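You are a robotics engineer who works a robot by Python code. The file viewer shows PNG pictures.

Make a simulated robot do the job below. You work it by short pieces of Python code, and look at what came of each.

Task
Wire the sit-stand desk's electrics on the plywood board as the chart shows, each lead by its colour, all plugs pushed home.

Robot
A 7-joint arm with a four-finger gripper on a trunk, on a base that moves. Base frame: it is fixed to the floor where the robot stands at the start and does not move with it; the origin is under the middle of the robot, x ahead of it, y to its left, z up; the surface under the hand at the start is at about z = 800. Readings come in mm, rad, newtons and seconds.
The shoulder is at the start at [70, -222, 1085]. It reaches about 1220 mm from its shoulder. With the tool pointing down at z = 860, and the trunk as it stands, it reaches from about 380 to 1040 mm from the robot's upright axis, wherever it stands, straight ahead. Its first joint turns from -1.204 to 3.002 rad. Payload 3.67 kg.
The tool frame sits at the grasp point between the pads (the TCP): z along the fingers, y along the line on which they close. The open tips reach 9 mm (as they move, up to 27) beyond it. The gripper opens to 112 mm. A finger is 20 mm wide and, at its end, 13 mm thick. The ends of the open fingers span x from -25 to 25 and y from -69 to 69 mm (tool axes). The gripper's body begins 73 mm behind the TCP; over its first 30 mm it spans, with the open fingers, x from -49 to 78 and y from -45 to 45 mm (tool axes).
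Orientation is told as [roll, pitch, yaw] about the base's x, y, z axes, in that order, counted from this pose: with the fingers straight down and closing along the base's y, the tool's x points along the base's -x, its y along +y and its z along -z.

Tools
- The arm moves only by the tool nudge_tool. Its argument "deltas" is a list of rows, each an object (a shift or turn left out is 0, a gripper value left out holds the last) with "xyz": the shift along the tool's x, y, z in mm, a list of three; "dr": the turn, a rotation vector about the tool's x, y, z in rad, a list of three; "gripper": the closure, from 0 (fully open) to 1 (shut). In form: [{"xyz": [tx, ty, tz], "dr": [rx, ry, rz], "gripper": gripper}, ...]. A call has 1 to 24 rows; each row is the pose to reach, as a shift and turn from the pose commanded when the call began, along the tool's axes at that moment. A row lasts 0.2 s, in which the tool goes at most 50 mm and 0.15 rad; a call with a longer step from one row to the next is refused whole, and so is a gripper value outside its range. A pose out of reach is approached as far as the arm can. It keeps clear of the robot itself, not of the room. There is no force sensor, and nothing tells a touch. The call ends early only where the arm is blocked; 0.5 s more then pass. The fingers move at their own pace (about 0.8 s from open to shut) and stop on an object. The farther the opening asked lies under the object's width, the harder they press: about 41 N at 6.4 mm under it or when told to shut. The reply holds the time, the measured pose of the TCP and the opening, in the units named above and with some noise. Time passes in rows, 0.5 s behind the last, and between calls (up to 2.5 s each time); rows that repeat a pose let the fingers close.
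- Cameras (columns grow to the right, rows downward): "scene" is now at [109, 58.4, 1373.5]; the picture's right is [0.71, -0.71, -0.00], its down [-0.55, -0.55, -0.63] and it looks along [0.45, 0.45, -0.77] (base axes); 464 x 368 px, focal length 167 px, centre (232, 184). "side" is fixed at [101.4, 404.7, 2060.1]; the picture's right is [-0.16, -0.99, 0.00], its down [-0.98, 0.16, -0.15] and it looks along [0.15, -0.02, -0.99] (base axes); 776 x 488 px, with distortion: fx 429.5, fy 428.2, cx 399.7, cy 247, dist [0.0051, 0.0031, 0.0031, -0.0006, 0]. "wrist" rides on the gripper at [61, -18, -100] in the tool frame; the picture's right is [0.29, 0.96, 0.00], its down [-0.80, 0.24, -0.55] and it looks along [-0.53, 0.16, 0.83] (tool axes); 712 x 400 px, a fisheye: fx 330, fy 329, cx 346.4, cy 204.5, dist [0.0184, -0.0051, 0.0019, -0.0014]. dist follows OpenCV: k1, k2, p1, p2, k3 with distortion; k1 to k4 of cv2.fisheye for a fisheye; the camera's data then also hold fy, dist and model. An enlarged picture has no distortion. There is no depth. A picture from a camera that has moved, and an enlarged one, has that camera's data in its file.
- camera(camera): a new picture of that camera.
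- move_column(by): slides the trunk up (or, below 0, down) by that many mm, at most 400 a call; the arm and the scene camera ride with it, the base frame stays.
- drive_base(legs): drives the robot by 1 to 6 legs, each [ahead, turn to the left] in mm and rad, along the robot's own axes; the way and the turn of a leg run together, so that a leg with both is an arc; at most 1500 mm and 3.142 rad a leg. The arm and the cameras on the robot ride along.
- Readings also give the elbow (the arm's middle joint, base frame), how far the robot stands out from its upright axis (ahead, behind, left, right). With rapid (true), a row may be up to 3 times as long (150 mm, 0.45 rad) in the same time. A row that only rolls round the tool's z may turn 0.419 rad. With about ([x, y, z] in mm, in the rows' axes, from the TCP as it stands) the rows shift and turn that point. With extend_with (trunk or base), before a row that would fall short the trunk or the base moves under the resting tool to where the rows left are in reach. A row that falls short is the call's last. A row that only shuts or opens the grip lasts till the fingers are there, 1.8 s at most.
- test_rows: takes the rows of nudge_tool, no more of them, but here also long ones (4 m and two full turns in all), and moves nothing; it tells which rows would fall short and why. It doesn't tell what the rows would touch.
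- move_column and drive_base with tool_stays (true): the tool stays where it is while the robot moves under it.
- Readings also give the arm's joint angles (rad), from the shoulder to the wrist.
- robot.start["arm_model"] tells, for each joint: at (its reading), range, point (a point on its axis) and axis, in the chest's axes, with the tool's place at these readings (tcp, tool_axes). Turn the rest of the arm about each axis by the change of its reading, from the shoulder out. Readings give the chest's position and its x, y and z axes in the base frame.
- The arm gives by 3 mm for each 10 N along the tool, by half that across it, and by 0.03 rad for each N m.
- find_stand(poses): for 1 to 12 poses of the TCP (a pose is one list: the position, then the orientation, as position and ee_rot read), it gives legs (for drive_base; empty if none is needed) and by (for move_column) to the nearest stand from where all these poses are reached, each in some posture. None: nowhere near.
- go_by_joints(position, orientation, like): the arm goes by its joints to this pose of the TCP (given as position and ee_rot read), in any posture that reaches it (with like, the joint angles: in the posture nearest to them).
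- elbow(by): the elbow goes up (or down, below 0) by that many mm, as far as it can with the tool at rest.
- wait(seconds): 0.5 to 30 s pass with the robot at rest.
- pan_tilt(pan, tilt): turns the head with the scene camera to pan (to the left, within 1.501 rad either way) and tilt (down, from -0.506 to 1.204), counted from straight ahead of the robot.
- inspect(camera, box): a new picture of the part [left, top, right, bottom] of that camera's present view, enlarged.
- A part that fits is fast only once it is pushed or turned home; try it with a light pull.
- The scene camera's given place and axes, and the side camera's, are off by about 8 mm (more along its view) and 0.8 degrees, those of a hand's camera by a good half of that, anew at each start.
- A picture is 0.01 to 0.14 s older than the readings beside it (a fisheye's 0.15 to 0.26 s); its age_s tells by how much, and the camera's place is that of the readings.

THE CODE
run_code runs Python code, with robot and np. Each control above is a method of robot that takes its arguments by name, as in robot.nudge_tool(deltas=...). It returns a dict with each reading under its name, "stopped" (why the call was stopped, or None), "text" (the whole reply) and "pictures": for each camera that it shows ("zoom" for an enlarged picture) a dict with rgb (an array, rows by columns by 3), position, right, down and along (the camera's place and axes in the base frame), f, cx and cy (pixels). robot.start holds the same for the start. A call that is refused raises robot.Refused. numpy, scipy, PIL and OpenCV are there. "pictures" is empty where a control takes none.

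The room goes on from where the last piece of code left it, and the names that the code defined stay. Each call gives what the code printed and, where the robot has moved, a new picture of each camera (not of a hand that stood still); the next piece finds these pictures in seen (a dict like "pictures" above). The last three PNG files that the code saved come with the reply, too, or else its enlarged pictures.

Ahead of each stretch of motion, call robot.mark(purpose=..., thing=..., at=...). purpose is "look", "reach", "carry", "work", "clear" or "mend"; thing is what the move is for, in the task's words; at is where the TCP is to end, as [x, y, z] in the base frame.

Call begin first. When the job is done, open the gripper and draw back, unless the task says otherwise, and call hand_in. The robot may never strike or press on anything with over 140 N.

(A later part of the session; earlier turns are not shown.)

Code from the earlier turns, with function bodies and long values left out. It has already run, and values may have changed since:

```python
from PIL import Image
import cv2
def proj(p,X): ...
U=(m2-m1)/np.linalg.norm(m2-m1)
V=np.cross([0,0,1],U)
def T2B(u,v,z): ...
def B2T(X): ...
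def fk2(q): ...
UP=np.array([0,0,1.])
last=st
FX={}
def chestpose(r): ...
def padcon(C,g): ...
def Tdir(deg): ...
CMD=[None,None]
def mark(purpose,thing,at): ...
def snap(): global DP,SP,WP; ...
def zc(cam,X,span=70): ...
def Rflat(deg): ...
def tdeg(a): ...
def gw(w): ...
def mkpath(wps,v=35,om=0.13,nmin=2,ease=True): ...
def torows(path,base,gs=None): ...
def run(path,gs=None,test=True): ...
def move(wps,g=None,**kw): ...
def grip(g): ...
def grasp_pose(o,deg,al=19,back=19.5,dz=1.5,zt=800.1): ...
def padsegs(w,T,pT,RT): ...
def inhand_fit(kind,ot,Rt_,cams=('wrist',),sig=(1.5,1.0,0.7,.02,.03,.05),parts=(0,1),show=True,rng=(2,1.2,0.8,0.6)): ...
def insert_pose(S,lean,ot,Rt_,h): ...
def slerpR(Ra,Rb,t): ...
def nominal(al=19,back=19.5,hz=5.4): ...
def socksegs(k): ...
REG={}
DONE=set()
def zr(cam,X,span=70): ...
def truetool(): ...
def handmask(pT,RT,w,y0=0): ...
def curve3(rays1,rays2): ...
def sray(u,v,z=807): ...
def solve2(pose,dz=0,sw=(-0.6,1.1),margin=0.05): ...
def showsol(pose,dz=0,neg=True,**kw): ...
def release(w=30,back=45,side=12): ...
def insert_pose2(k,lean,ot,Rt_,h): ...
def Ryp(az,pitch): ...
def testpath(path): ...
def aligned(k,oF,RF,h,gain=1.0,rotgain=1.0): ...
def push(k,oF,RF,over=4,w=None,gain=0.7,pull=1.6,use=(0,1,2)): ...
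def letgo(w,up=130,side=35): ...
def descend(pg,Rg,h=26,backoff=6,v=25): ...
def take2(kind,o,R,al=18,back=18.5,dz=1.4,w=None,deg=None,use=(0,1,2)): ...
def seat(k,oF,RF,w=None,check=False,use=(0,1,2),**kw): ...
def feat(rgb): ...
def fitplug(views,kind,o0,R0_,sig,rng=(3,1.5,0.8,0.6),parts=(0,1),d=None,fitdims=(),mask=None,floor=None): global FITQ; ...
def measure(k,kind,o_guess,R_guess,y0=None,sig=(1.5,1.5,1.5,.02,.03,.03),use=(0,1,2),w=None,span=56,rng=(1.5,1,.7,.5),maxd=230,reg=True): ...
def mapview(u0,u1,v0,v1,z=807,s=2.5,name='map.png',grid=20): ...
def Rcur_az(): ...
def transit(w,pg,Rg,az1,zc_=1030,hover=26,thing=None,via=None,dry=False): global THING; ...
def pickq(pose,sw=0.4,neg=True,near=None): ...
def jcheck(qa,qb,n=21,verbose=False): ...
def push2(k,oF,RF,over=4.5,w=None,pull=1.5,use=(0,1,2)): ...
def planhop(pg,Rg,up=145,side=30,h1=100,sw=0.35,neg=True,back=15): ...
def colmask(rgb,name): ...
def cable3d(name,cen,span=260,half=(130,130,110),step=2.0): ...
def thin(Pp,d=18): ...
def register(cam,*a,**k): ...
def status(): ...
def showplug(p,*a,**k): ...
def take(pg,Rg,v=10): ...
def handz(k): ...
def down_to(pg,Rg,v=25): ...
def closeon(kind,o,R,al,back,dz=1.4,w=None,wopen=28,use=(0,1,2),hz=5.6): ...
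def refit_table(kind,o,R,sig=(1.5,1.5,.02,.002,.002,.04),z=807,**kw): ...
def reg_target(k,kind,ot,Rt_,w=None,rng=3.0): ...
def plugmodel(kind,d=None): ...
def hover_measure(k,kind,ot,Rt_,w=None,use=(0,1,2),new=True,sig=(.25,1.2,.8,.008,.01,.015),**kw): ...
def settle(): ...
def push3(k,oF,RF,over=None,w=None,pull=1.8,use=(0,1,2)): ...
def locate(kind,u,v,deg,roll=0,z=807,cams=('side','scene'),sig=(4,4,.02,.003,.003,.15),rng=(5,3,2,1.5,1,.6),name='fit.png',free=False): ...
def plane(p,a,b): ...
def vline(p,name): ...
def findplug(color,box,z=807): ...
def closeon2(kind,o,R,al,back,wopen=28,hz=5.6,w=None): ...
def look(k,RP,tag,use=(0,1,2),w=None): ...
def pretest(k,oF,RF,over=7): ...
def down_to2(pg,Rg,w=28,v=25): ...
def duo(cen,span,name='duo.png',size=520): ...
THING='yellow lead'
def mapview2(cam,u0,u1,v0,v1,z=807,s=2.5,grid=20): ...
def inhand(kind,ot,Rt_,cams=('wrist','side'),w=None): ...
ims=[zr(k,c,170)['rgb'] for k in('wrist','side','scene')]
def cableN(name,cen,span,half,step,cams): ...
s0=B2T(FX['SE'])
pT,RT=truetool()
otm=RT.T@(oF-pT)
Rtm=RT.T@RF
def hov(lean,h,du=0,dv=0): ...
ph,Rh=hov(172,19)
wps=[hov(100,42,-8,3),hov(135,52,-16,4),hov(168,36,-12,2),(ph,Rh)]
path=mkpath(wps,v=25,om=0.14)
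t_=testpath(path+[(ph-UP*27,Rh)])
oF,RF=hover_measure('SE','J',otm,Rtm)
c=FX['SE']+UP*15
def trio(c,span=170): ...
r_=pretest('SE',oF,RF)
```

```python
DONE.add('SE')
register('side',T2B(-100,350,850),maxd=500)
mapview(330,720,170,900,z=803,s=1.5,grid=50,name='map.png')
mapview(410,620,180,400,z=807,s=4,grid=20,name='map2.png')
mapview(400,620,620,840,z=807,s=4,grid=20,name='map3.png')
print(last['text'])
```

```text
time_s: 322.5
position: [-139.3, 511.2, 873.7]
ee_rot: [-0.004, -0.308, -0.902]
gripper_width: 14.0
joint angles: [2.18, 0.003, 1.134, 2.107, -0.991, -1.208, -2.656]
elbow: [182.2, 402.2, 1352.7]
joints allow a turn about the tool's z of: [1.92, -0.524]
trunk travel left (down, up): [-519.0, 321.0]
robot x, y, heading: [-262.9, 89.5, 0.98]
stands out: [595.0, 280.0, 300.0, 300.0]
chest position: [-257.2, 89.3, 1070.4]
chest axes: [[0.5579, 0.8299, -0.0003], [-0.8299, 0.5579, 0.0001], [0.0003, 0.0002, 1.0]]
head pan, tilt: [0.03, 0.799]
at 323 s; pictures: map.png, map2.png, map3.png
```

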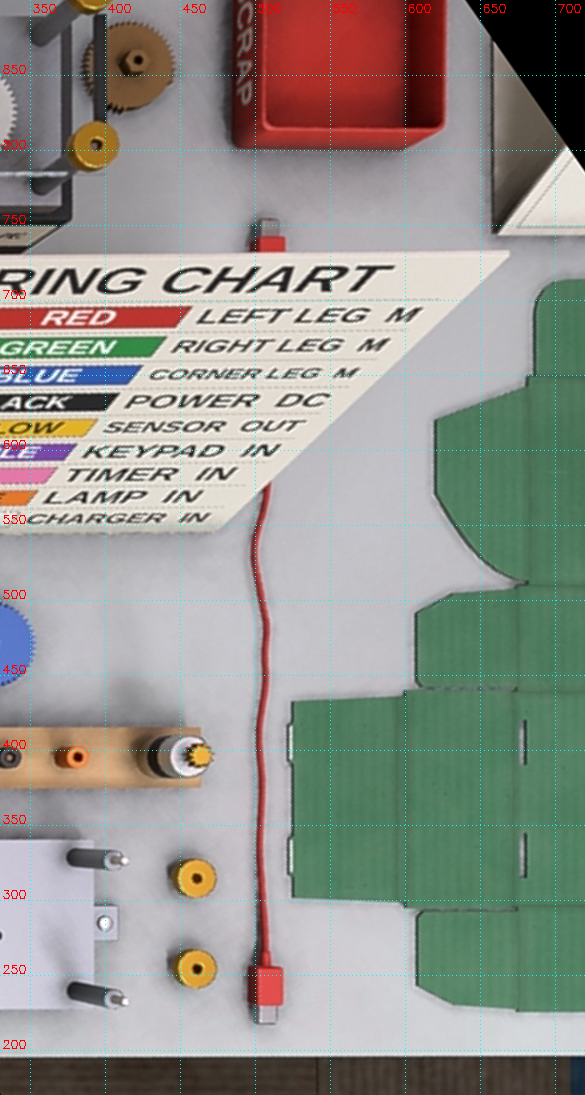

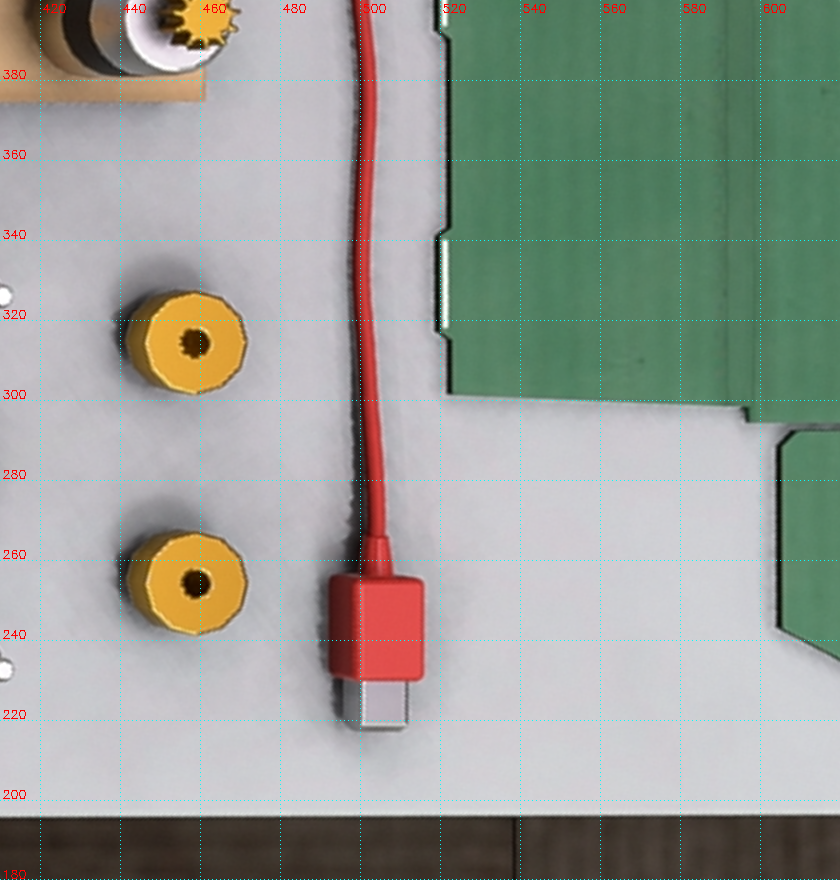

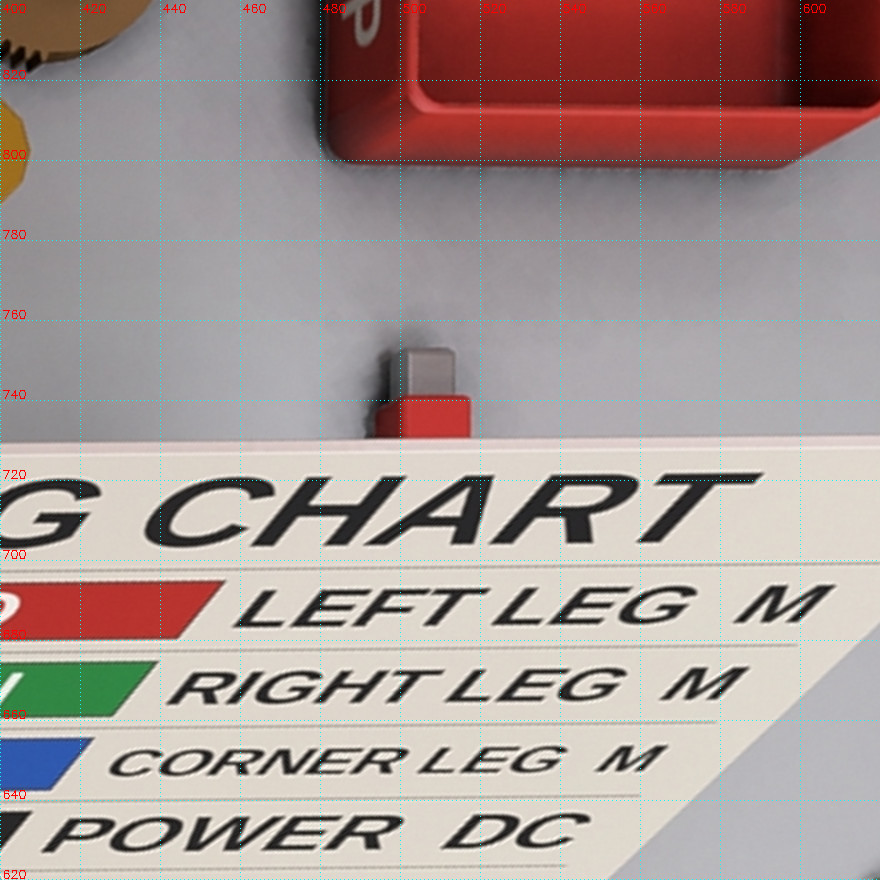

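```python
oR,RR_=locate('M',505,230,270,cams=('side',))
for hg in(270,264):
    pg,Rg=grasp_pose(oR,hg,20,16,dz=1.6); print(hg,B2T(pg),B2T(pg-Rg[:,2]*221.5)); showsol((pg,Rg),neg=None,sw=(-0.9,1.4))
ot2,Rt2=nominal(20,16,5.6)
ph,Rh=insert_pose2('M1',180,ot2,Rt2,-7); print('M1',B2T(ph)); showsol((ph,Rh),neg=None,sw=(0.1,1.4))
ot2,Rt2=nominal(18,18.5,5.6)
ph,Rh=insert_pose2('LL',0,ot2,Rt2,-7); print('LL',B2T(ph)); showsol((ph,Rh),neg=None,sw=(0.1,1.4))
```

```text
plug [503.72 230.31 807.  ] heading -91.2 pitch 0.0 roll 0.0
270 [503.72 262.66 834.26] [503.72 470.8  910.01]
    -0.87 [ 1.89  0.41 -1.02  1.62 -0.1  -1.28 -0.96] [ 116.  474. 1196.]
    -0.7 [ 2.    0.48 -0.95  1.62 -0.25 -1.31 -0.83] [ 150.  449. 1236.]
    -0.52 [ 2.11  0.55 -0.88  1.62 -0.4  -1.35 -0.7 ] [ 187.  418. 1269.]
    -0.52 [ 2.11  0.55 -0.88  1.62  2.74  1.35  2.44] [ 187.  418. 1269.]
    -0.35 [ 2.22  0.63 -0.81  1.62 -0.54 -1.41 -0.58] [ 226.  381. 1293.]
    -0.35 [ 2.22  0.63 -0.81  1.62  2.61  1.41  2.56] [ 226.  381. 1293.]
    -0.17 [ 2.33  0.72 -0.76  1.62 -0.67 -1.48 -0.47] [ 266.  341. 1308.]
    -0.17 [ 2.33  0.72 -0.76  1.62  2.48  1.48  2.67] [ 266.  341. 1308.]
    0.0 [ 2.44  0.81 -0.71  1.62 -0.78 -1.57 -0.37] [ 306.  297. 1313.]
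    0.0 [ 2.44  0.81 -0.71  1.62  2.36  1.57  2.77] [ 306.  297. 1313.]
    0.17 [ 2.56  0.91 -0.68  1.62 -0.9  -1.67 -0.28] [ 343.  253. 1308.]
    0.17 [ 2.56  0.91 -0.68  1.62  2.25  1.67  2.86] [ 343.  253. 1308.]
    0.35 [ 2.69  1.   -0.66  1.62 -1.   -1.77 -0.21] [ 378.  208. 1293.]
    0.35 [ 2.69  1.   -0.66  1.62  2.14  1.77  2.94] [ 378.  208. 1293.]
    0.52 [ 2.84  1.1  -0.66  1.62 -1.1  -1.89 -0.14] [ 409.  164. 1269.]
264 [507.1  262.48 834.26] [528.85 469.49 910.01]
    -0.87 [ 1.88  0.45 -1.03  1.57 -0.06 -1.38 -0.95] [ 137.  468. 1190.]
    -0.7 [ 1.99  0.52 -0.96  1.57 -0.2  -1.39 -0.82] [ 169.  443. 1229.]
    -0.52 [ 2.1   0.59 -0.89  1.57 -0.34 -1.43 -0.69] [ 205.  412. 1261.]
    -0.52 [ 2.1   0.59 -0.89  1.57  2.8   1.43  2.45] [ 205.  412. 1261.]
    -0.35 [ 2.21  0.67 -0.82  1.57 -0.47 -1.48 -0.58] [ 242.  375. 1285.]
    -0.35 [ 2.21  0.67 -0.82  1.57  2.67  1.48  2.57] [ 242.  375. 1285.]
    -0.17 [ 2.32  0.75 -0.77  1.57 -0.6  -1.54 -0.47] [ 279.  335. 1299.]
    -0.17 [ 2.32  0.75 -0.77  1.57  2.55  1.54  2.68] [ 279.  335. 1299.]
    0.0 [ 2.44  0.84 -0.72  1.57 -0.71 -1.62 -0.36] [ 316.  292. 1304.]
    0.0 [ 2.44  0.84 -0.72  1.57  2.43  1.62  2.78] [ 316.  292. 1304.]
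    0.17 [ 2.56  0.93 -0.69  1.57 -0.82 -1.71 -0.27] [ 352.  248. 1299.]
    0.17 [ 2.56  0.93 -0.69  1.57  2.32  1.71  2.87] [ 352.  248. 1299.]
    0.35 [ 2.69  1.02 -0.67  1.57 -0.93 -1.81 -0.19] [ 385.  204. 1285.]
    0.52 [ 2.85  1.12 -0.68  1.57 -1.03 -1.91 -0.11] [ 414.  161. 1261.]
M1 [-500.9   392.42  873.52]
    0.17 [ 2.52 -0.35  0.71  1.83 -0.46 -0.97  2.85] [-289.  259. 1444.]
    0.17 [ 2.52 -0.35  0.71  1.83  2.69  0.97 -0.29] [-289.  259. 1444.]
    0.35 [ 2.42 -0.25  0.8   1.83  2.51  1.05 -0.14] [-252.  310. 1427.]
    0.52 [ 2.32 -0.16  0.89  1.83  2.35  1.14 -0.02] [-217.  357. 1400.]
    0.7 [ 2.21 -0.08  0.99  1.83  2.22  1.25  0.08] [-186.  400. 1362.]
    0.87 [ 2.1  -0.02  1.1   1.83  2.1   1.37  0.16] [-159.  438. 1316.]
    1.05 [ 1.97  0.04  1.21  1.83 -1.15 -1.5  -2.92] [-137.  468. 1263.]
    1.05 [1.97 0.04 1.21 1.83 1.99 1.5  0.23] [-137.  468. 1263.]
    1.22 [ 1.85  0.08  1.33  1.83 -1.25 -1.63 -2.86] [-122.  491. 1204.]
    1.22 [1.85 0.08 1.33 1.83 1.89 1.63 0.28] [-122.  491. 1204.]
    1.4 [ 1.72  0.1   1.46  1.83 -1.35 -1.77 -2.83] [-112.  505. 1141.]
    1.4 [1.72 0.1  1.46 1.83 1.79 1.77 0.31] [-112.  505. 1141.]
LL [-582.57  392.18  886.22]
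    0.17 [ 2.57 -0.26  0.68  1.96  0.09 -0.34 -0.8 ] [-246.  255. 1472.]
    0.35 [ 2.47 -0.16  0.77  1.96 -0.4  -0.37 -0.37] [-203.  306. 1454.]
    0.35 [ 2.47 -0.16  0.77  1.96  2.74  0.37  2.77] [-203.  306. 1454.]
    0.52 [ 2.37 -0.06  0.86  1.96 -0.78 -0.45 -0.06] [-164.  355. 1425.]
    0.7 [ 2.26  0.02  0.97  1.96 -1.04 -0.57  0.13] [-129.  399. 1386.]
    0.87 [ 2.14  0.1   1.08  1.96 -1.21 -0.71  0.24] [-100.  437. 1338.]
    0.87 [ 2.14  0.1   1.08  1.96  1.93  0.71 -2.9 ] [-100.  437. 1338.]
    1.05 [ 2.02  0.15  1.2   1.96 -1.35 -0.85  0.3 ] [ -76.  469. 1281.]
    1.05 [ 2.02  0.15  1.2   1.96  1.8   0.85 -2.84] [ -76.  469. 1281.]
    1.22 [ 1.88  0.2   1.33  1.96 -1.45 -1.    0.33] [ -59.  493. 1219.]
    1.22 [ 1.88  0.2   1.33  1.96  1.69  1.   -2.81] [ -59.  493. 1219.]
    1.4 [ 1.74  0.22  1.46  1.96 -1.55 -1.15  0.35] [ -50.  508. 1153.]
    1.4 [ 1.74  0.22  1.46  1.96  1.59  1.15 -2.8 ] [ -50.  508. 1153.]
at 323 s; pictures: fit.png
```

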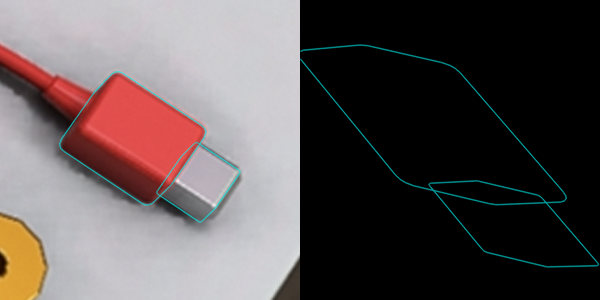

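```python
def chartdist(T):
    "distance of table-frame points to the chart's slab"
    T=np.atleast_2d(T); du=np.maximum(np.maximum(25-T[:,0],T[:,0]-482),0)
    a=np.array([543,800.]); b=np.array([635,1108.]); e=b-a; t=np.clip(((T[:,1:]-a)@e)/(e@e),0,1)
    d=np.linalg.norm(T[:,1:]-a-t[:,None]*e,axis=1); return np.hypot(du,d)
HP=np.array([[25,30,27],[-25,30,27],[25,-30,27],[-25,-30,27],[78,-18,-85],[78,-18,-120],[-49,0,-100],[35,45,-75],[35,-45,-75],[-35,45,-75],[-35,-45,-75],[35,45,-145],[35,-45,-145],[-35,45,-145],[-35,-45,-145]])
def jcheck2(qa,qb,n=21):
    c,Rc=chestpose(last)
    for t in np.linspace(0,1,n)[::2]:
        p,R,e,w_=fk2(qa+(qb-qa)*t); p=c+Rc@p; R=Rc@R; e=B2T(c+Rc@e); w_=B2T(c+Rc@w_)
        T=np.array([B2T(x) for x in HP@R.T+p]); arm=np.array([w_+(e-w_)*s for s in np.linspace(0,1,8)])
        print(round(t,1),B2T(p).round(),'zmin',round(T[:,2].min()),'chart hand',round(chartdist(T).min()),'arm',round(chartdist(arm).min()-55),'wrist',w_.round(),'elbow',e.round())
al,back=18,18.5; hg=tdeg(RR_[:,0])%360-1.0
pg,Rg=grasp_pose(oR,hg,al,back,dz=1.6)
h=np.cross(CMD[1][:,1],-UP); h/=np.linalg.norm(h)
qn=np.array(last['joint angles']); S=solve2((CMD[0]+UP*190+h*20,CMD[1]),sw=(-0.7,1.5)); qa=min(S,key=lambda s:np.abs(s[1]-qn).sum())[1]
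for pos,pit in(((500,255,1090),50),((480,240,1130),65)):
    pw=T2B(*pos); Rw=Ryp(hg,pit); qb=pickq((pw,Rw),0.0,True); print(pos,pit,qa,qb); jcheck2(qa,qb)
```

```text
(500, 255, 1090) 50 [ 2.19  0.12  1.47  1.97 -0.85 -1.61 -2.67] [ 2.79  0.36 -1.13  1.73 -0.4  -1.38 -0.81]
0.0 [-474.  275. 1064.] zmin 1031 chart hand 553 arm 304 wrist [-541.  285. 1275.] elbow [ -88.  417. 1370.]
0.1 [-422.  346. 1013.] zmin 974 chart hand 466 arm 318 wrist [-518.  370. 1211.] elbow [ -71.  406. 1387.]
0.2 [-347.  413.  976.] zmin 932 chart hand 372 arm 317 wrist [-462.  458. 1160.] elbow [ -51.  394. 1404.]
0.3 [-254.  470.  954.] zmin 909 chart hand 256 arm 278 wrist [-376.  539. 1126.] elbow [ -30.  380. 1420.]
0.4 [-146.  512.  948.] zmin 903 chart hand 140 arm 201 wrist [-265.  604. 1110.] elbow [  -6.  363. 1436.]
0.5 [-28. 532. 954.] zmin 914 chart hand 45 arm 96 wrist [-136.  646. 1110.] elbow [  19.  344. 1451.]
0.6 [ 94. 528. 972.] zmin 927 chart hand 6 arm -19 wrist [   4.  660. 1125.] elbow [  44.  322. 1466.]
0.7 [214. 497. 997.] zmin 950 chart hand 4 arm -11 wrist [ 147.  641. 1152.] elbow [  70.  297. 1479.]
0.8 [ 325.  440. 1027.] zmin 981 chart hand 49 arm 35 wrist [ 284.  589. 1185.] elbow [  95.  269. 1491.]
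0.9 [ 423.  358. 1059.] zmin 1016 chart hand 143 arm 117 wrist [ 405.  506. 1222.] elbow [ 119.  238. 1502.]
1.0 [ 500.  255. 1090.] zmin 1053 chart hand 268 arm 228 wrist [ 506.  397. 1260.] elbow [ 142.  205. 1510.]
(480, 240, 1130) 65 [ 2.19  0.12  1.47  1.97 -0.85 -1.61 -2.67] [ 2.76  0.2  -1.31  1.81 -0.07 -1.23 -1.1 ]
0.0 [-474.  275. 1064.] zmin 1031 chart hand 553 arm 304 wrist [-541.  285. 1275.] elbow [ -88.  417. 1370.]
0.1 [-421.  335. 1001.] zmin 963 chart hand 469 arm 319 wrist [-520.  367. 1196.] elbow [ -79.  407. 1386.]
0.2 [-346.  393.  955.] zmin 912 chart hand 377 arm 318 wrist [-463.  453. 1133.] elbow [ -68.  395. 1401.]
0.3 [-254.  443.  928.] zmin 881 chart hand 263 arm 278 wrist [-374.  532. 1091.] elbow [ -54.  382. 1417.]
0.4 [-148.  481.  918.] zmin 872 chart hand 154 arm 199 wrist [-259.  595. 1072.] elbow [ -38.  367. 1434.]
0.5 [-34. 500. 926.] zmin 883 chart hand 49 arm 88 wrist [-125.  634. 1078.] elbow [ -20.  349. 1451.]
0.6 [ 84. 498. 950.] zmin 907 chart hand 3 arm -45 wrist [  19.  642. 1105.] elbow [  -2.  328. 1468.]
0.7 [201. 472. 985.] zmin 939 chart hand 15 arm -10 wrist [ 161.  616. 1149.] elbow [  16.  303. 1486.]
0.8 [ 309.  420. 1029.] zmin 984 chart hand 80 arm 72 wrist [ 292.  553. 1205.] elbow [  34.  276. 1502.]
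0.9 [ 405.  342. 1079.] zmin 1038 chart hand 188 arm 184 wrist [ 402.  457. 1268.] elbow [  50.  245. 1518.]
1.0 [ 480.  240. 1130.] zmin 1095 chart hand 322 arm 320 wrist [ 484.  334. 1331.] elbow [  64.  212. 1532.]
at 323 s; pictures: none, as the robot has not moved
```

```python
p0=CMD[0]-UP*1.5; R0c=CMD[1].copy(); a=Tdir(hg)
wps=[(p0+UP*32+h*14,R0c),(p0+UP*150+h*18,Ryp(168,104)),(T2B(-370,320,1085),Ryp(125,95)),(T2B(-170,350,1095),Ryp(70,90)),(T2B(40,345,1095),Ryp(15,86)),(T2B(260,310,1085),Ryp(-38,76)),(T2B(440,272,1050),Ryp(-78,56)),(pg+UP*105-a*6,Ryp(hg,28)),(pg+UP*26-a*2,Rg)]
c=list(CMD); CMD[0]=p0; path=mkpath(wps,v=42,om=0.145); CMD[0]=c[0]
t_=testpath(path+[(pg,Rg)]); print(len(path),t_)
for p,R in path[::4]:
    T=np.array([B2T(x) for x in HP@R.T+p]); print(B2T(p).round(),round(T[:,2].min()),round(chartdist(T).min()),round(chartdist(B2T(p-R[:,2]*221.5))[0]-45))
```

```text
42 would fall short: row 13, 14, 15, 16, 17, 18, 19, 20, 21, 22 (row 13: joint 1, 6 at its end (1 is at the shoulder); short by 5.0 mm and 0.017 rad; another posture of the arm reaches the last pose; with extend_with the robot looks for a place from which the rows are in reach)
[-464.  274.  891.] 858 519 604
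[-468.  277. 1037.] 1005 544 611
[-384.  316. 1083.] 1053 471 512
[-276.  340. 1092.] 1064 367 420
[-151.  350. 1095.] 1068 271 351
[ -28.  347. 1095.] 1067 232 319
[ 101.  339. 1094.] 1064 242 312
[ 235.  315. 1087.] 1055 257 306
[ 375.  283. 1070.] 1034 257 265
[ 480.  272. 1011.] 973 215 164
[505. 269. 872.] 839 144 64
at 323 s; pictures: scene, wrist, side
```

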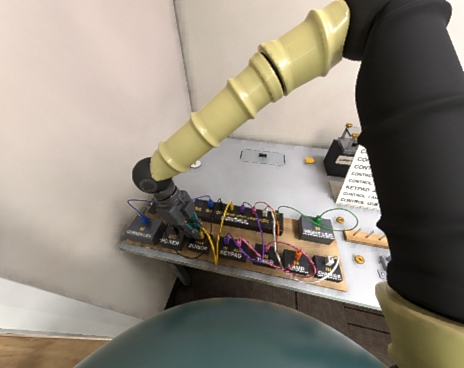

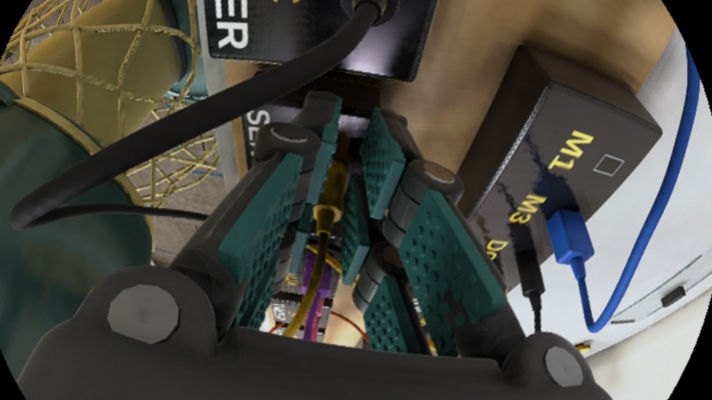

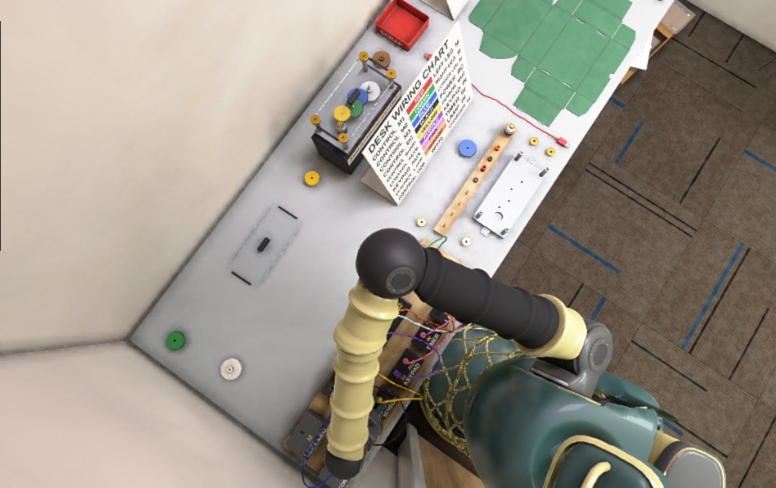

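```python
def variant(vm,zm,pm,yaws=(125,70,15,-38,-78)):
    wps=[(p0+UP*32+h*14,R0c),(p0+UP*135+h*18,Ryp(168,104)),(T2B(-370,(275+vm)/2+20,zm+15),Ryp(yaws[0],(104+pm)/2-5)),(T2B(-170,vm,zm),Ryp(yaws[1],pm)),(T2B(40,vm,zm),Ryp(yaws[2],pm)),(T2B(260,(vm+300)/2+10,zm+5),Ryp(yaws[3],min(pm,74))),(T2B(440,280,1010),Ryp(yaws[4],54)),(pg+UP*100-a*6,Ryp(hg,28)),(pg+UP*26-a*2,Rg)]
    c=list(CMD); CMD[0]=p0; path=mkpath(wps,v=42,om=0.145); CMD[0]=c[0]
    t_=testpath(path+[(pg,Rg)]); cl=[]
    for p,R in path[6:-6]:
        T=np.array([B2T(x) for x in HP@R.T+p]); cl.append((T[:,2].min(),chartdist(T).min(),chartdist(B2T(p-R[:,2]*221.5))[0]-45))
    print((vm,zm,pm),len(path),np.min(cl,0).round(),t_[:130]); return path
for vm,zm,pm in((420,1020,85),(450,1020,70),(450,1040,55),(400,1020,65)):
    variant(vm,zm,pm)
```

```text
(420, 1020, 85) 42 [969. 137. 183.] would fall short: row 14, 15, 16, 17, 18, 19, 20, 21, 22 (row 14: joint 6, 7 at its end (1 is at the shoulder); short by 40.0 mm a
(450, 1020, 70) 42 [969. 109. 182.] would fall short: row 14, 15, 16, 17, 18, 19, 20, 21, 22 (row 14: joint 7 at its end (1 is at the shoulder); short by 42.0 mm and 
(450, 1040, 55) 43 [967. 115. 164.] would fall short: row 14, 15, 16, 17, 18, 19, 20, 21, 22 (row 14: joint 7 at its end (1 is at the shoulder); short by 42.0 mm and 
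(400, 1020, 65) 42 [969. 157. 184.] would fall short: row 14, 15, 16, 17, 18, 19, 20, 21, 22 (row 14: joint 6, 7 at its end (1 is at the shoulder); short by 41.0 mm a
at 323 s; pictures: scene, wrist, side
```

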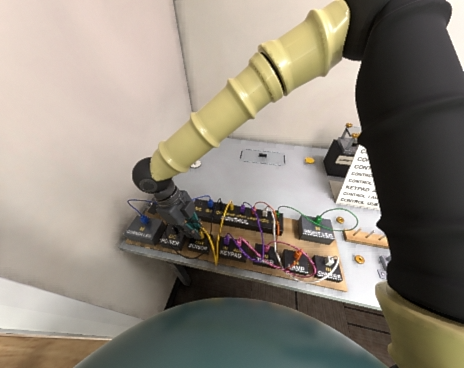

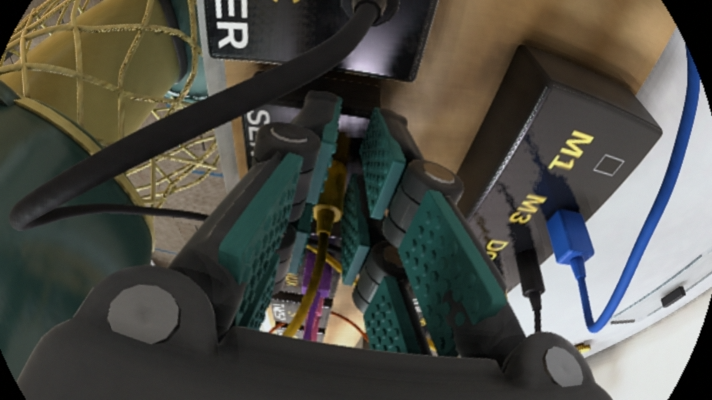

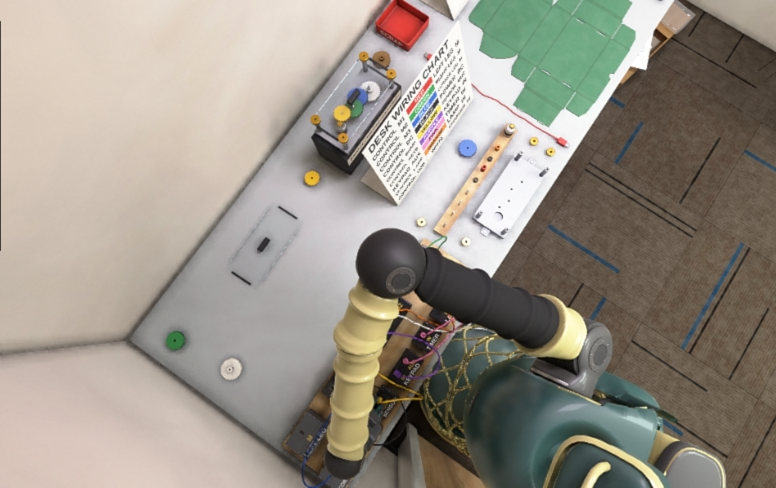

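```python
S=solve2((CMD[0]+UP*170+h*20,CMD[1]),sw=(-0.7,1.5)); qa=min(S,key=lambda s:np.abs(s[1]-qn).sum())[1]
pw=T2B(500,265,1010); Rw=Ryp(hg,38); qc=pickq((pw,Rw),-0.1,True); print(qa,qc)
c,Rc=chestpose(last)
def poseof(q):
    p,R,e,w_=fk2(q); return c+Rc@p,Rc@R
for dq in([0.25,0,0,0.42,0,0,0],[0.3,0,0,0.5,0,0,0]):
    qm=(qa+qc)/2+np.array(dq); print('mid',qm); jcheck2(qa,qm,11); jcheck2(qm,qc,11)
```

```text
[ 2.17  0.11  1.45  1.99 -0.87 -1.58 -2.66] [ 2.66  0.48 -1.02  1.71 -0.51 -1.42 -0.67]
mid [ 2.67  0.3   0.22  2.27 -0.69 -1.5  -1.67]
0.0 [-474.  275. 1044.] zmin 1011 chart hand 550 arm 297 wrist [-541.  285. 1255.] elbow [ -92.  422. 1362.]
0.2 [-396.  323. 1000.] zmin 960 chart hand 453 arm 328 wrist [-499.  335. 1195.] elbow [ -67.  400. 1396.]
0.4 [-302.  360.  975.] zmin 930 chart hand 356 arm 338 wrist [-433.  387. 1152.] elbow [ -38.  374. 1427.]
0.6 [-201.  380.  966.] zmin 920 chart hand 258 arm 311 wrist [-347.  433. 1125.] elbow [  -8.  344. 1454.]
0.8 [-101.  377.  969.] zmin 923 chart hand 207 arm 254 wrist [-248.  462. 1112.] elbow [  25.  311. 1479.]
1.0 [ -8. 352. 977.] zmin 934 chart hand 139 arm 174 wrist [-142.  471. 1108.] elbow [  58.  273. 1499.]
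0.0 [ -8. 352. 977.] zmin 934 chart hand 139 arm 174 wrist [-142.  471. 1108.] elbow [  58.  273. 1499.]
0.2 [ 74. 382. 966.] zmin 923 chart hand 84 arm 55 wrist [ -26.  530. 1097.] elbow [  85.  275. 1490.]
0.4 [174. 391. 961.] zmin 914 chart hand 73 arm 15 wrist [ 108.  557. 1092.] elbow [ 112.  275. 1482.]
0.6 [284. 376. 964.] zmin 916 chart hand 77 arm 24 wrist [ 249.  550. 1096.] elbow [ 138.  271. 1473.]
0.8 [396. 333. 979.] zmin 935 chart hand 126 arm 68 wrist [ 385.  509. 1114.] elbow [ 163.  266. 1465.]
1.0 [ 500.  265. 1010.] zmin 974 chart hand 212 arm 145 wrist [ 507.  439. 1146.] elbow [ 187.  258. 1457.]
mid [ 2.72  0.3   0.22  2.35 -0.69 -1.5  -1.67]
0.0 [-474.  275. 1044.] zmin 1011 chart hand 550 arm 297 wrist [-541.  285. 1255.] elbow [ -92.  422. 1362.]
0.2 [-391.  318. 1001.] zmin 960 chart hand 452 arm 333 wrist [-496.  328. 1195.] elbow [ -66.  397. 1400.]
0.4 [-293.  350.  978.] zmin 933 chart hand 354 arm 347 wrist [-428.  374. 1153.] elbow [ -37.  367. 1434.]
0.6 [-190.  363.  972.] zmin 926 chart hand 262 arm 322 wrist [-340.  412. 1128.] elbow [  -6.  333. 1464.]
0.8 [-90. 351. 978.] zmin 932 chart hand 217 arm 269 wrist [-242.  434. 1116.] elbow [  27.  294. 1490.]
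1.0 [ -2. 316. 987.] zmin 944 chart hand 171 arm 199 wrist [-139.  435. 1114.] elbow [  62.  252. 1511.]
0.0 [ -2. 316. 987.] zmin 944 chart hand 171 arm 199 wrist [-139.  435. 1114.] elbow [  62.  252. 1511.]
0.2 [ 72. 353. 974.] zmin 931 chart hand 113 arm 82 wrist [ -30.  502. 1102.] elbow [  88.  259. 1500.]
0.4 [167. 371. 965.] zmin 919 chart hand 94 arm 34 wrist [ 101.  538. 1095.] elbow [ 114.  262. 1489.]
0.6 [276. 364. 965.] zmin 918 chart hand 88 arm 34 wrist [ 243.  539. 1097.] elbow [ 140.  263. 1478.]
0.8 [391. 328. 978.] zmin 934 chart hand 130 arm 72 wrist [ 382.  504. 1113.] elbow [ 164.  262. 1467.]
1.0 [ 500.  265. 1010.] zmin 974 chart hand 212 arm 145 wrist [ 507.  439. 1146.] elbow [ 187.  258. 1457.]
at 323 s; pictures: none, as the robot has not moved
```

```python
def tryorient(zs,vs,yaws,pits,us=(-370,-190,10,230,420),verbose=True):
    wps=[(p0+UP*32+h*14,R0c),(p0+UP*140+h*16,Ryp(166,103))]+[(T2B(u,v,z),Ryp(y,p)) for u,v,z,y,p in zip(us,vs,zs,yaws,pits)]+[(pg+UP*100-a*6,Ryp(hg,26)),(pg+UP*26-a*2,Rg)]
    c=list(CMD); CMD[0]=p0; path=mkpath(wps,v=44,om=0.145); CMD[0]=c[0]
    t_=testpath(path+[(pg,Rg)]); cl=[]
    for p,R in path[6:-6]:
        T=np.array([B2T(x) for x in HP@R.T+p]); cl.append((T[:,2].min(),chartdist(T).min(),chartdist(B2T(p-R[:,2]*221.5))[0]-45))
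    print(len(path),np.min(cl,0).round(),t_[:150]); return path,t_
qm=(qa+qc)/2+np.array([0.3,0,0,0.45,0,0,0])
for t in np.linspace(0,1,9):
    q=qa+(qm-qa)*t*2 if t<0.5 else qm+(qc-qm)*(t*2-1); p,R=poseof(q)
    hh=np.cross(R[:,1],-UP); print(B2T(p).round(),'tool z',B2T(R[:,2]).round(2),'tool x',B2T(R[:,0]).round(2),'tool y',B2T(R[:,1]).round(2))
```

```text
[-474.  275. 1044.] tool z [ 0.3  -0.04 -0.95] tool x [-0.94  0.13 -0.31] tool y [ 0.14  0.99 -0.  ]
[-371.  331.  995.] tool z [ 0.51 -0.06 -0.86] tool x [-0.71  0.55 -0.45] tool y [0.5  0.84 0.24]
[-249.  369.  977.] tool z [ 0.64 -0.16 -0.75] tool x [-0.3   0.85 -0.43] tool y [0.71 0.5  0.49]
[-122.  374.  980.] tool z [ 0.67 -0.33 -0.66] tool x [ 0.17  0.94 -0.29] tool y [0.72 0.08 0.69]
[ -7. 341. 991.] tool z [ 0.61 -0.52 -0.6 ] tool x [ 0.6   0.79 -0.08] tool y [ 0.52 -0.32  0.79]
[ 96. 379. 975.] tool z [ 0.41 -0.68 -0.6 ] tool x [0.9  0.38 0.19] tool y [ 0.1  -0.62  0.77]
[225. 383. 967.] tool z [ 0.22 -0.76 -0.61] tool x [ 0.88 -0.11  0.47] tool y [-0.43 -0.64  0.64]
[366. 344. 976.] tool z [ 0.07 -0.79 -0.61] tool x [ 0.52 -0.49  0.7 ] tool y [-0.85 -0.37  0.38]
[ 500.  265. 1010.] tool z [-0.03 -0.79 -0.62] tool x [-0.02 -0.62  0.79] tool y [-1.    0.04 -0.  ]
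at 323 s; pictures: none, as the robot has not moved
```

```python
def trycurve(dz,dv):
    wps=[(p0+UP*32+h*14,R0c),(p0+UP*135+h*16,R0c)]
    for t,k in zip(np.linspace(0,1,9)[1:],(0.2,0.6,0.9,1,1,1,0.6,0)):
        q=qa+(qm-qa)*t*2 if t<0.5 else qm+(qc-qm)*(t*2-1); p,R=poseof(q); T=B2T(p)
        wps.append((T2B(T[0],min(T[1],340+dv),1030+dz if t<1 else T[2]),R))
    wps+=[(pg+UP*90-a*6,Ryp(hg,24)),(pg+UP*26-a*2,Rg)]
    c_=list(CMD); CMD[0]=p0; path=mkpath(wps,v=44,om=0.145); CMD[0]=c_[0]
    t_=testpath(path+[(pg,Rg)]); cl=[]
    for p,R in path[6:-6]:
        T=np.array([B2T(x) for x in HP@R.T+p]); cl.append((T[:,2].min(),chartdist(T).min(),chartdist(B2T(p-R[:,2]*221.5))[0]-45))
    print(len(path),np.min(cl,0).round(),t_[:150]); return path,t_
path,t_=trycurve(0,0)
path,t_=trycurve(-10,25)
```

```text
40 [981. 130.  88.] would fall short: row 14 (row 14: joint 1, 7 at its end (1 is at the shoulder); short by 45.0 mm and 4.224 rad; another posture of the arm reaches the
40 [973. 107.  65.] would fall short: row 14 (row 14: joint 1, 7 at its end (1 is at the shoulder); short by 45.0 mm and 4.136 rad; another posture of the arm reaches the
at 323 s; pictures: scene, wrist, side
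```

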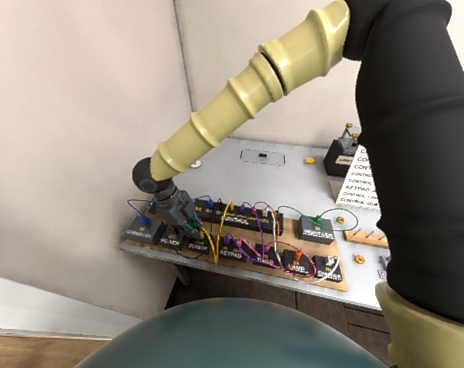

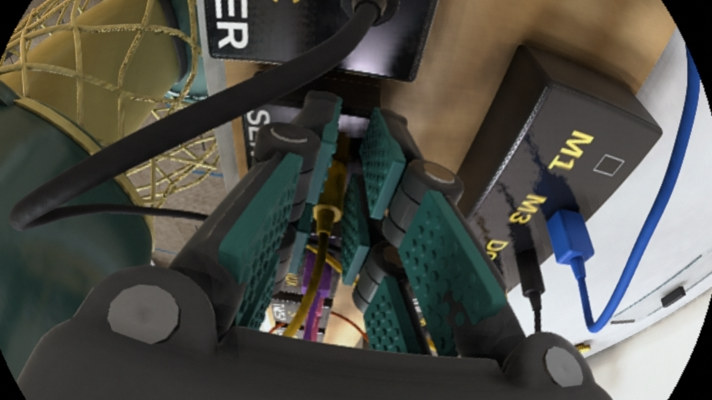

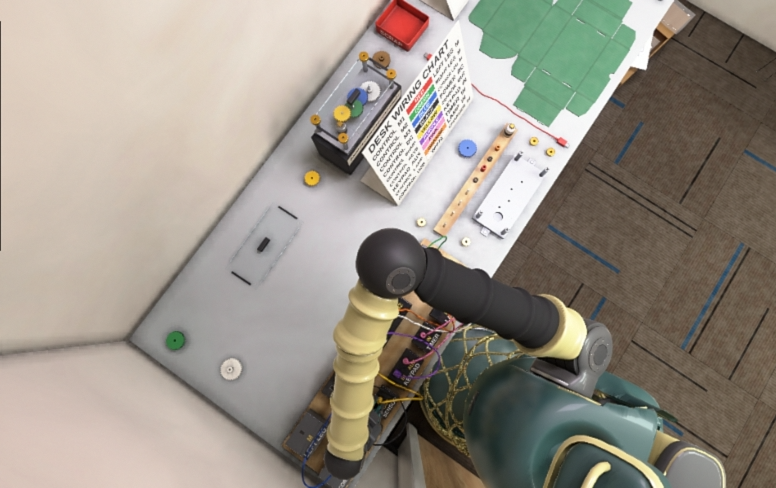

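```python
def testpath(path):
    k=max(1,int(np.ceil(len(path)/24))); sub=path[::-1][::k][::-1]
    rows=torows(sub,CMD); prev=np.zeros(3)
    for r in rows:
        v=np.array(r.get('dr',[0,0,0])); n=np.linalg.norm(v)
        if n>1e-6:
            alt=v*(1-2*np.pi/n)
            if np.linalg.norm(alt-prev)<np.linalg.norm(v-prev): v=alt
        r['dr']=[float(x) for x in v]; prev=v
    return robot.test_rows(deltas=rows)['text']
path,t_=trycurve(0,0)
for vm,zm,pm in((420,1020,85),(400,1030,75)):
    variant(vm,zm,pm)
```

```text
40 [981. 130.  88.] every row is in reach
(420, 1020, 85) 42 [969. 137. 183.] would fall short: row 14, 15, 16, 17, 18, 19, 20, 21, 22 (row 14: joint 1, 6 at its end (1 is at the shoulder); short by 15.0 mm a
(400, 1030, 75) 42 [968. 159. 183.] would fall short: row 14, 15, 16, 17, 18, 19, 20, 21, 22 (row 14: joint 1, 6 at its end (1 is at the shoulder); short by 25.0 mm a
at 323 s; pictures: scene, wrist, side
```

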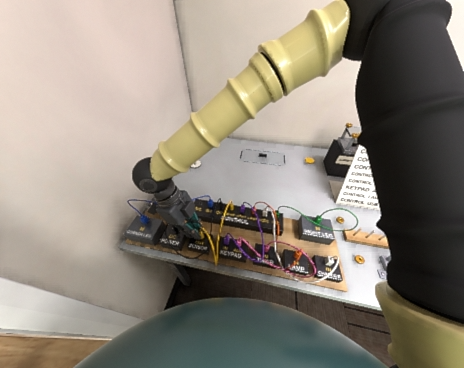

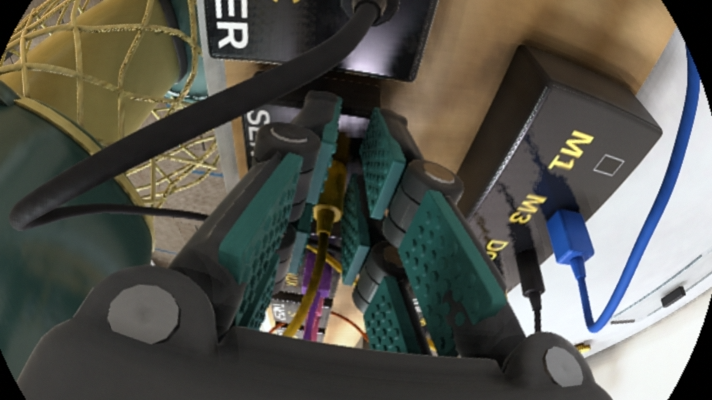

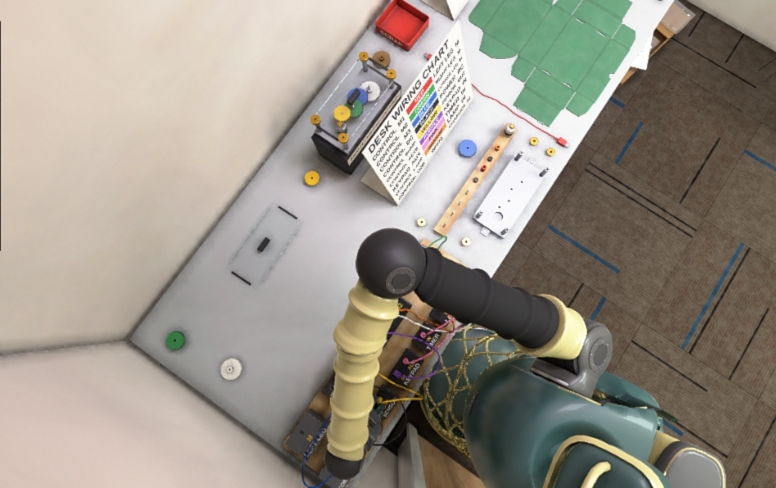

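```python
path,t_=trycurve(0,0); assert t_.startswith('every')
k=6; print(B2T(path[k-1][0]))
mark('clear',THING,path[k-1][0]); run([(p0,R0c)]+path[:k],[gw(26)])
THING='red lead'; mark('reach',THING,pg)
run(path[k:],[gw(32)]); settle(); snap(); status()
REG['wrist']=np.zeros(6)
o2,R2=refit_table('M',oR,RR_,w=32,use=(0,))
```

```text
40 [981. 130.  88.] every row is in reach
[-419.55  310.69 1026.42]
t 332.6 tcp [506. 269. 859.] w 31.5 q [2.157, 0.574, -0.873, 1.599, -0.442, -1.447, -0.674] elbow [ 199.  406. 1285.]
plug [504.02 228.2  807.  ] heading -90.7 pitch -0.0 moved [ 2.1   0.35 -0.  ] true-cmd [-0.19  0.57 -0.19] reg 0
at 333 s; pictures: scene, wrist, side, fit.png
```

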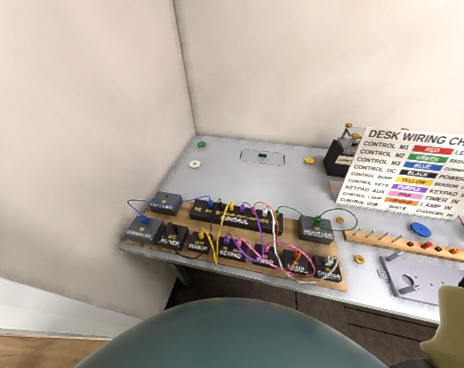

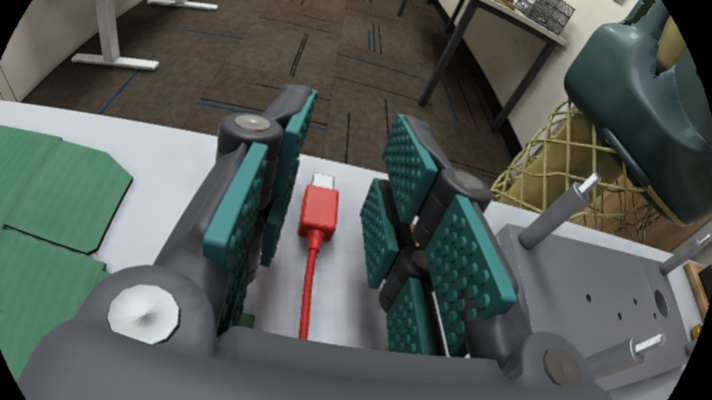

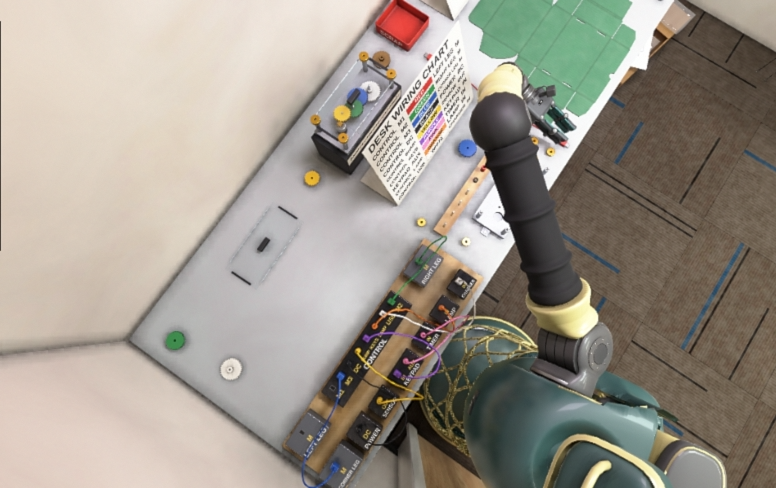

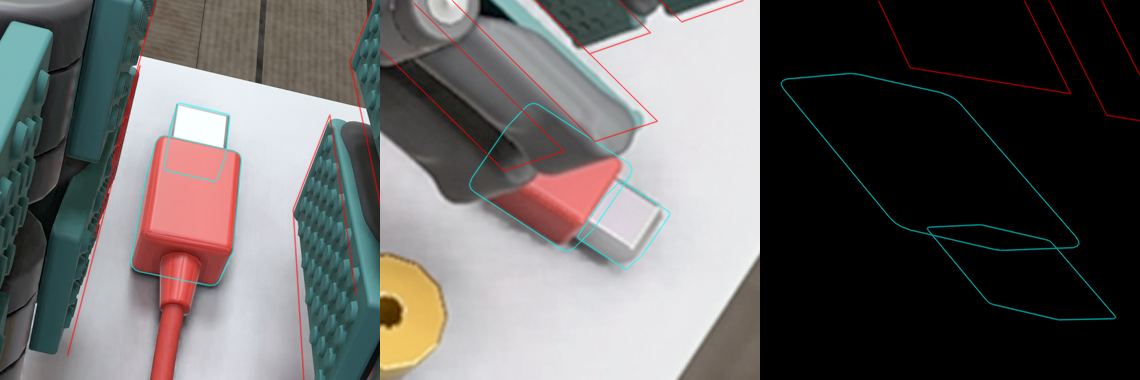

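```python
pT,RT=truetool(); v=zr('wrist',o2-R2[:,0]*8,65)
o3,R3,_,x=fitplug([v],'M',o2,R2,[3,3,3,.003,.003,.03],mask=handmask(pT,RT,32),rng=(1.5,1,.6,.5)); print(B2T(o3),x[:3])
if abs(o3[2]-807)<1.3:
    hg=tdeg(R2[:,0])%360-0.7
    pg,Rg=grasp_pose(o2,hg,al,back,dz=1.6+max(0,o3[2]-807)); pg=pg-V*0.5
    mark('reach',THING,pg); run([(pg+UP*13,Rg),(pg+UP*3,Rg),(pg,Rg)],[gw(30)]); status()
    res=closeon2('M',o2,R2,al,back,30,5.4,17.8); print(res)
```

```text
[503.58 226.47 804.54] [ 1.74 -0.42 -2.46]
at 333 s; pictures: 3486_zoom.png
```

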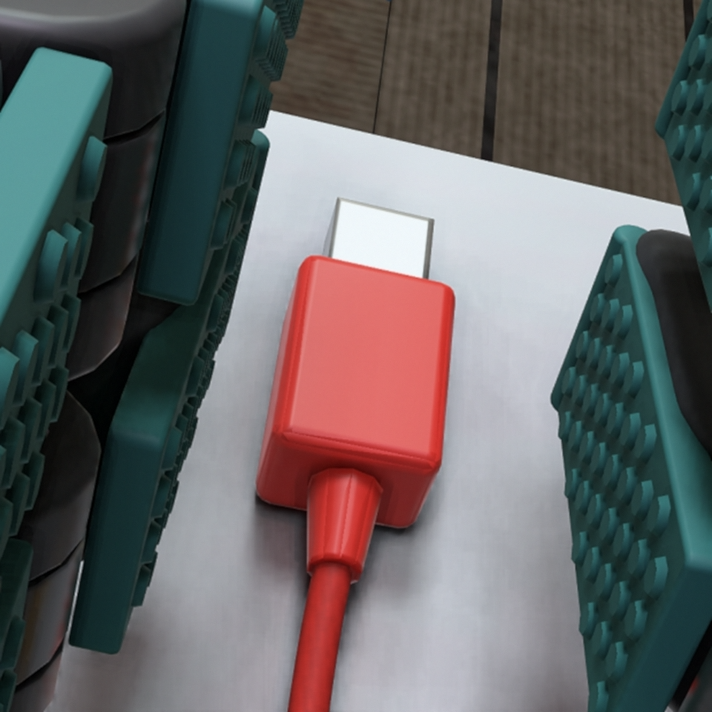

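```python
hg=tdeg(R2[:,0])%360-0.7
pg,Rg=grasp_pose(o2,hg,al,back,dz=1.4); pg=pg-V*0.5
mark('reach',THING,pg); run([(pg+UP*13,Rg),(pg+UP*3,Rg),(pg,Rg)]); status()
res=closeon2('M',o2,R2,al,back,32,5.6,17.8); print(res)
```

```text
t 333.9 tcp [504. 264. 832.] w 31.5 q [2.121, 0.592, -0.846, 1.597, -0.44, -1.415, -0.656] elbow [ 205.  411. 1270.]
plug [504.55 228.82 807.  ] heading -90.6 pitch -0.0 moved [-0.62  0.52 -0.  ] true-cmd [-0.62  0.4  -0.17] reg 0
offset in grip (along, across, up) [-0.84  1.28 -0.05] yaw -1.0
t 335.4 tcp [503. 265. 833.] w 18.0 q [2.121, 0.592, -0.845, 1.597, -0.438, -1.415, -0.656] elbow [ 205.  411. 1270.]
(array([-14.09,   0.  ,  41.96]), array([[ 0.31,  0.  ,  0.95],
       [ 0.  , -1.  ,  0.  ],
       [ 0.95,  0.  , -0.31]]))
at 335 s; pictures: scene, wrist, side, fit.png
```

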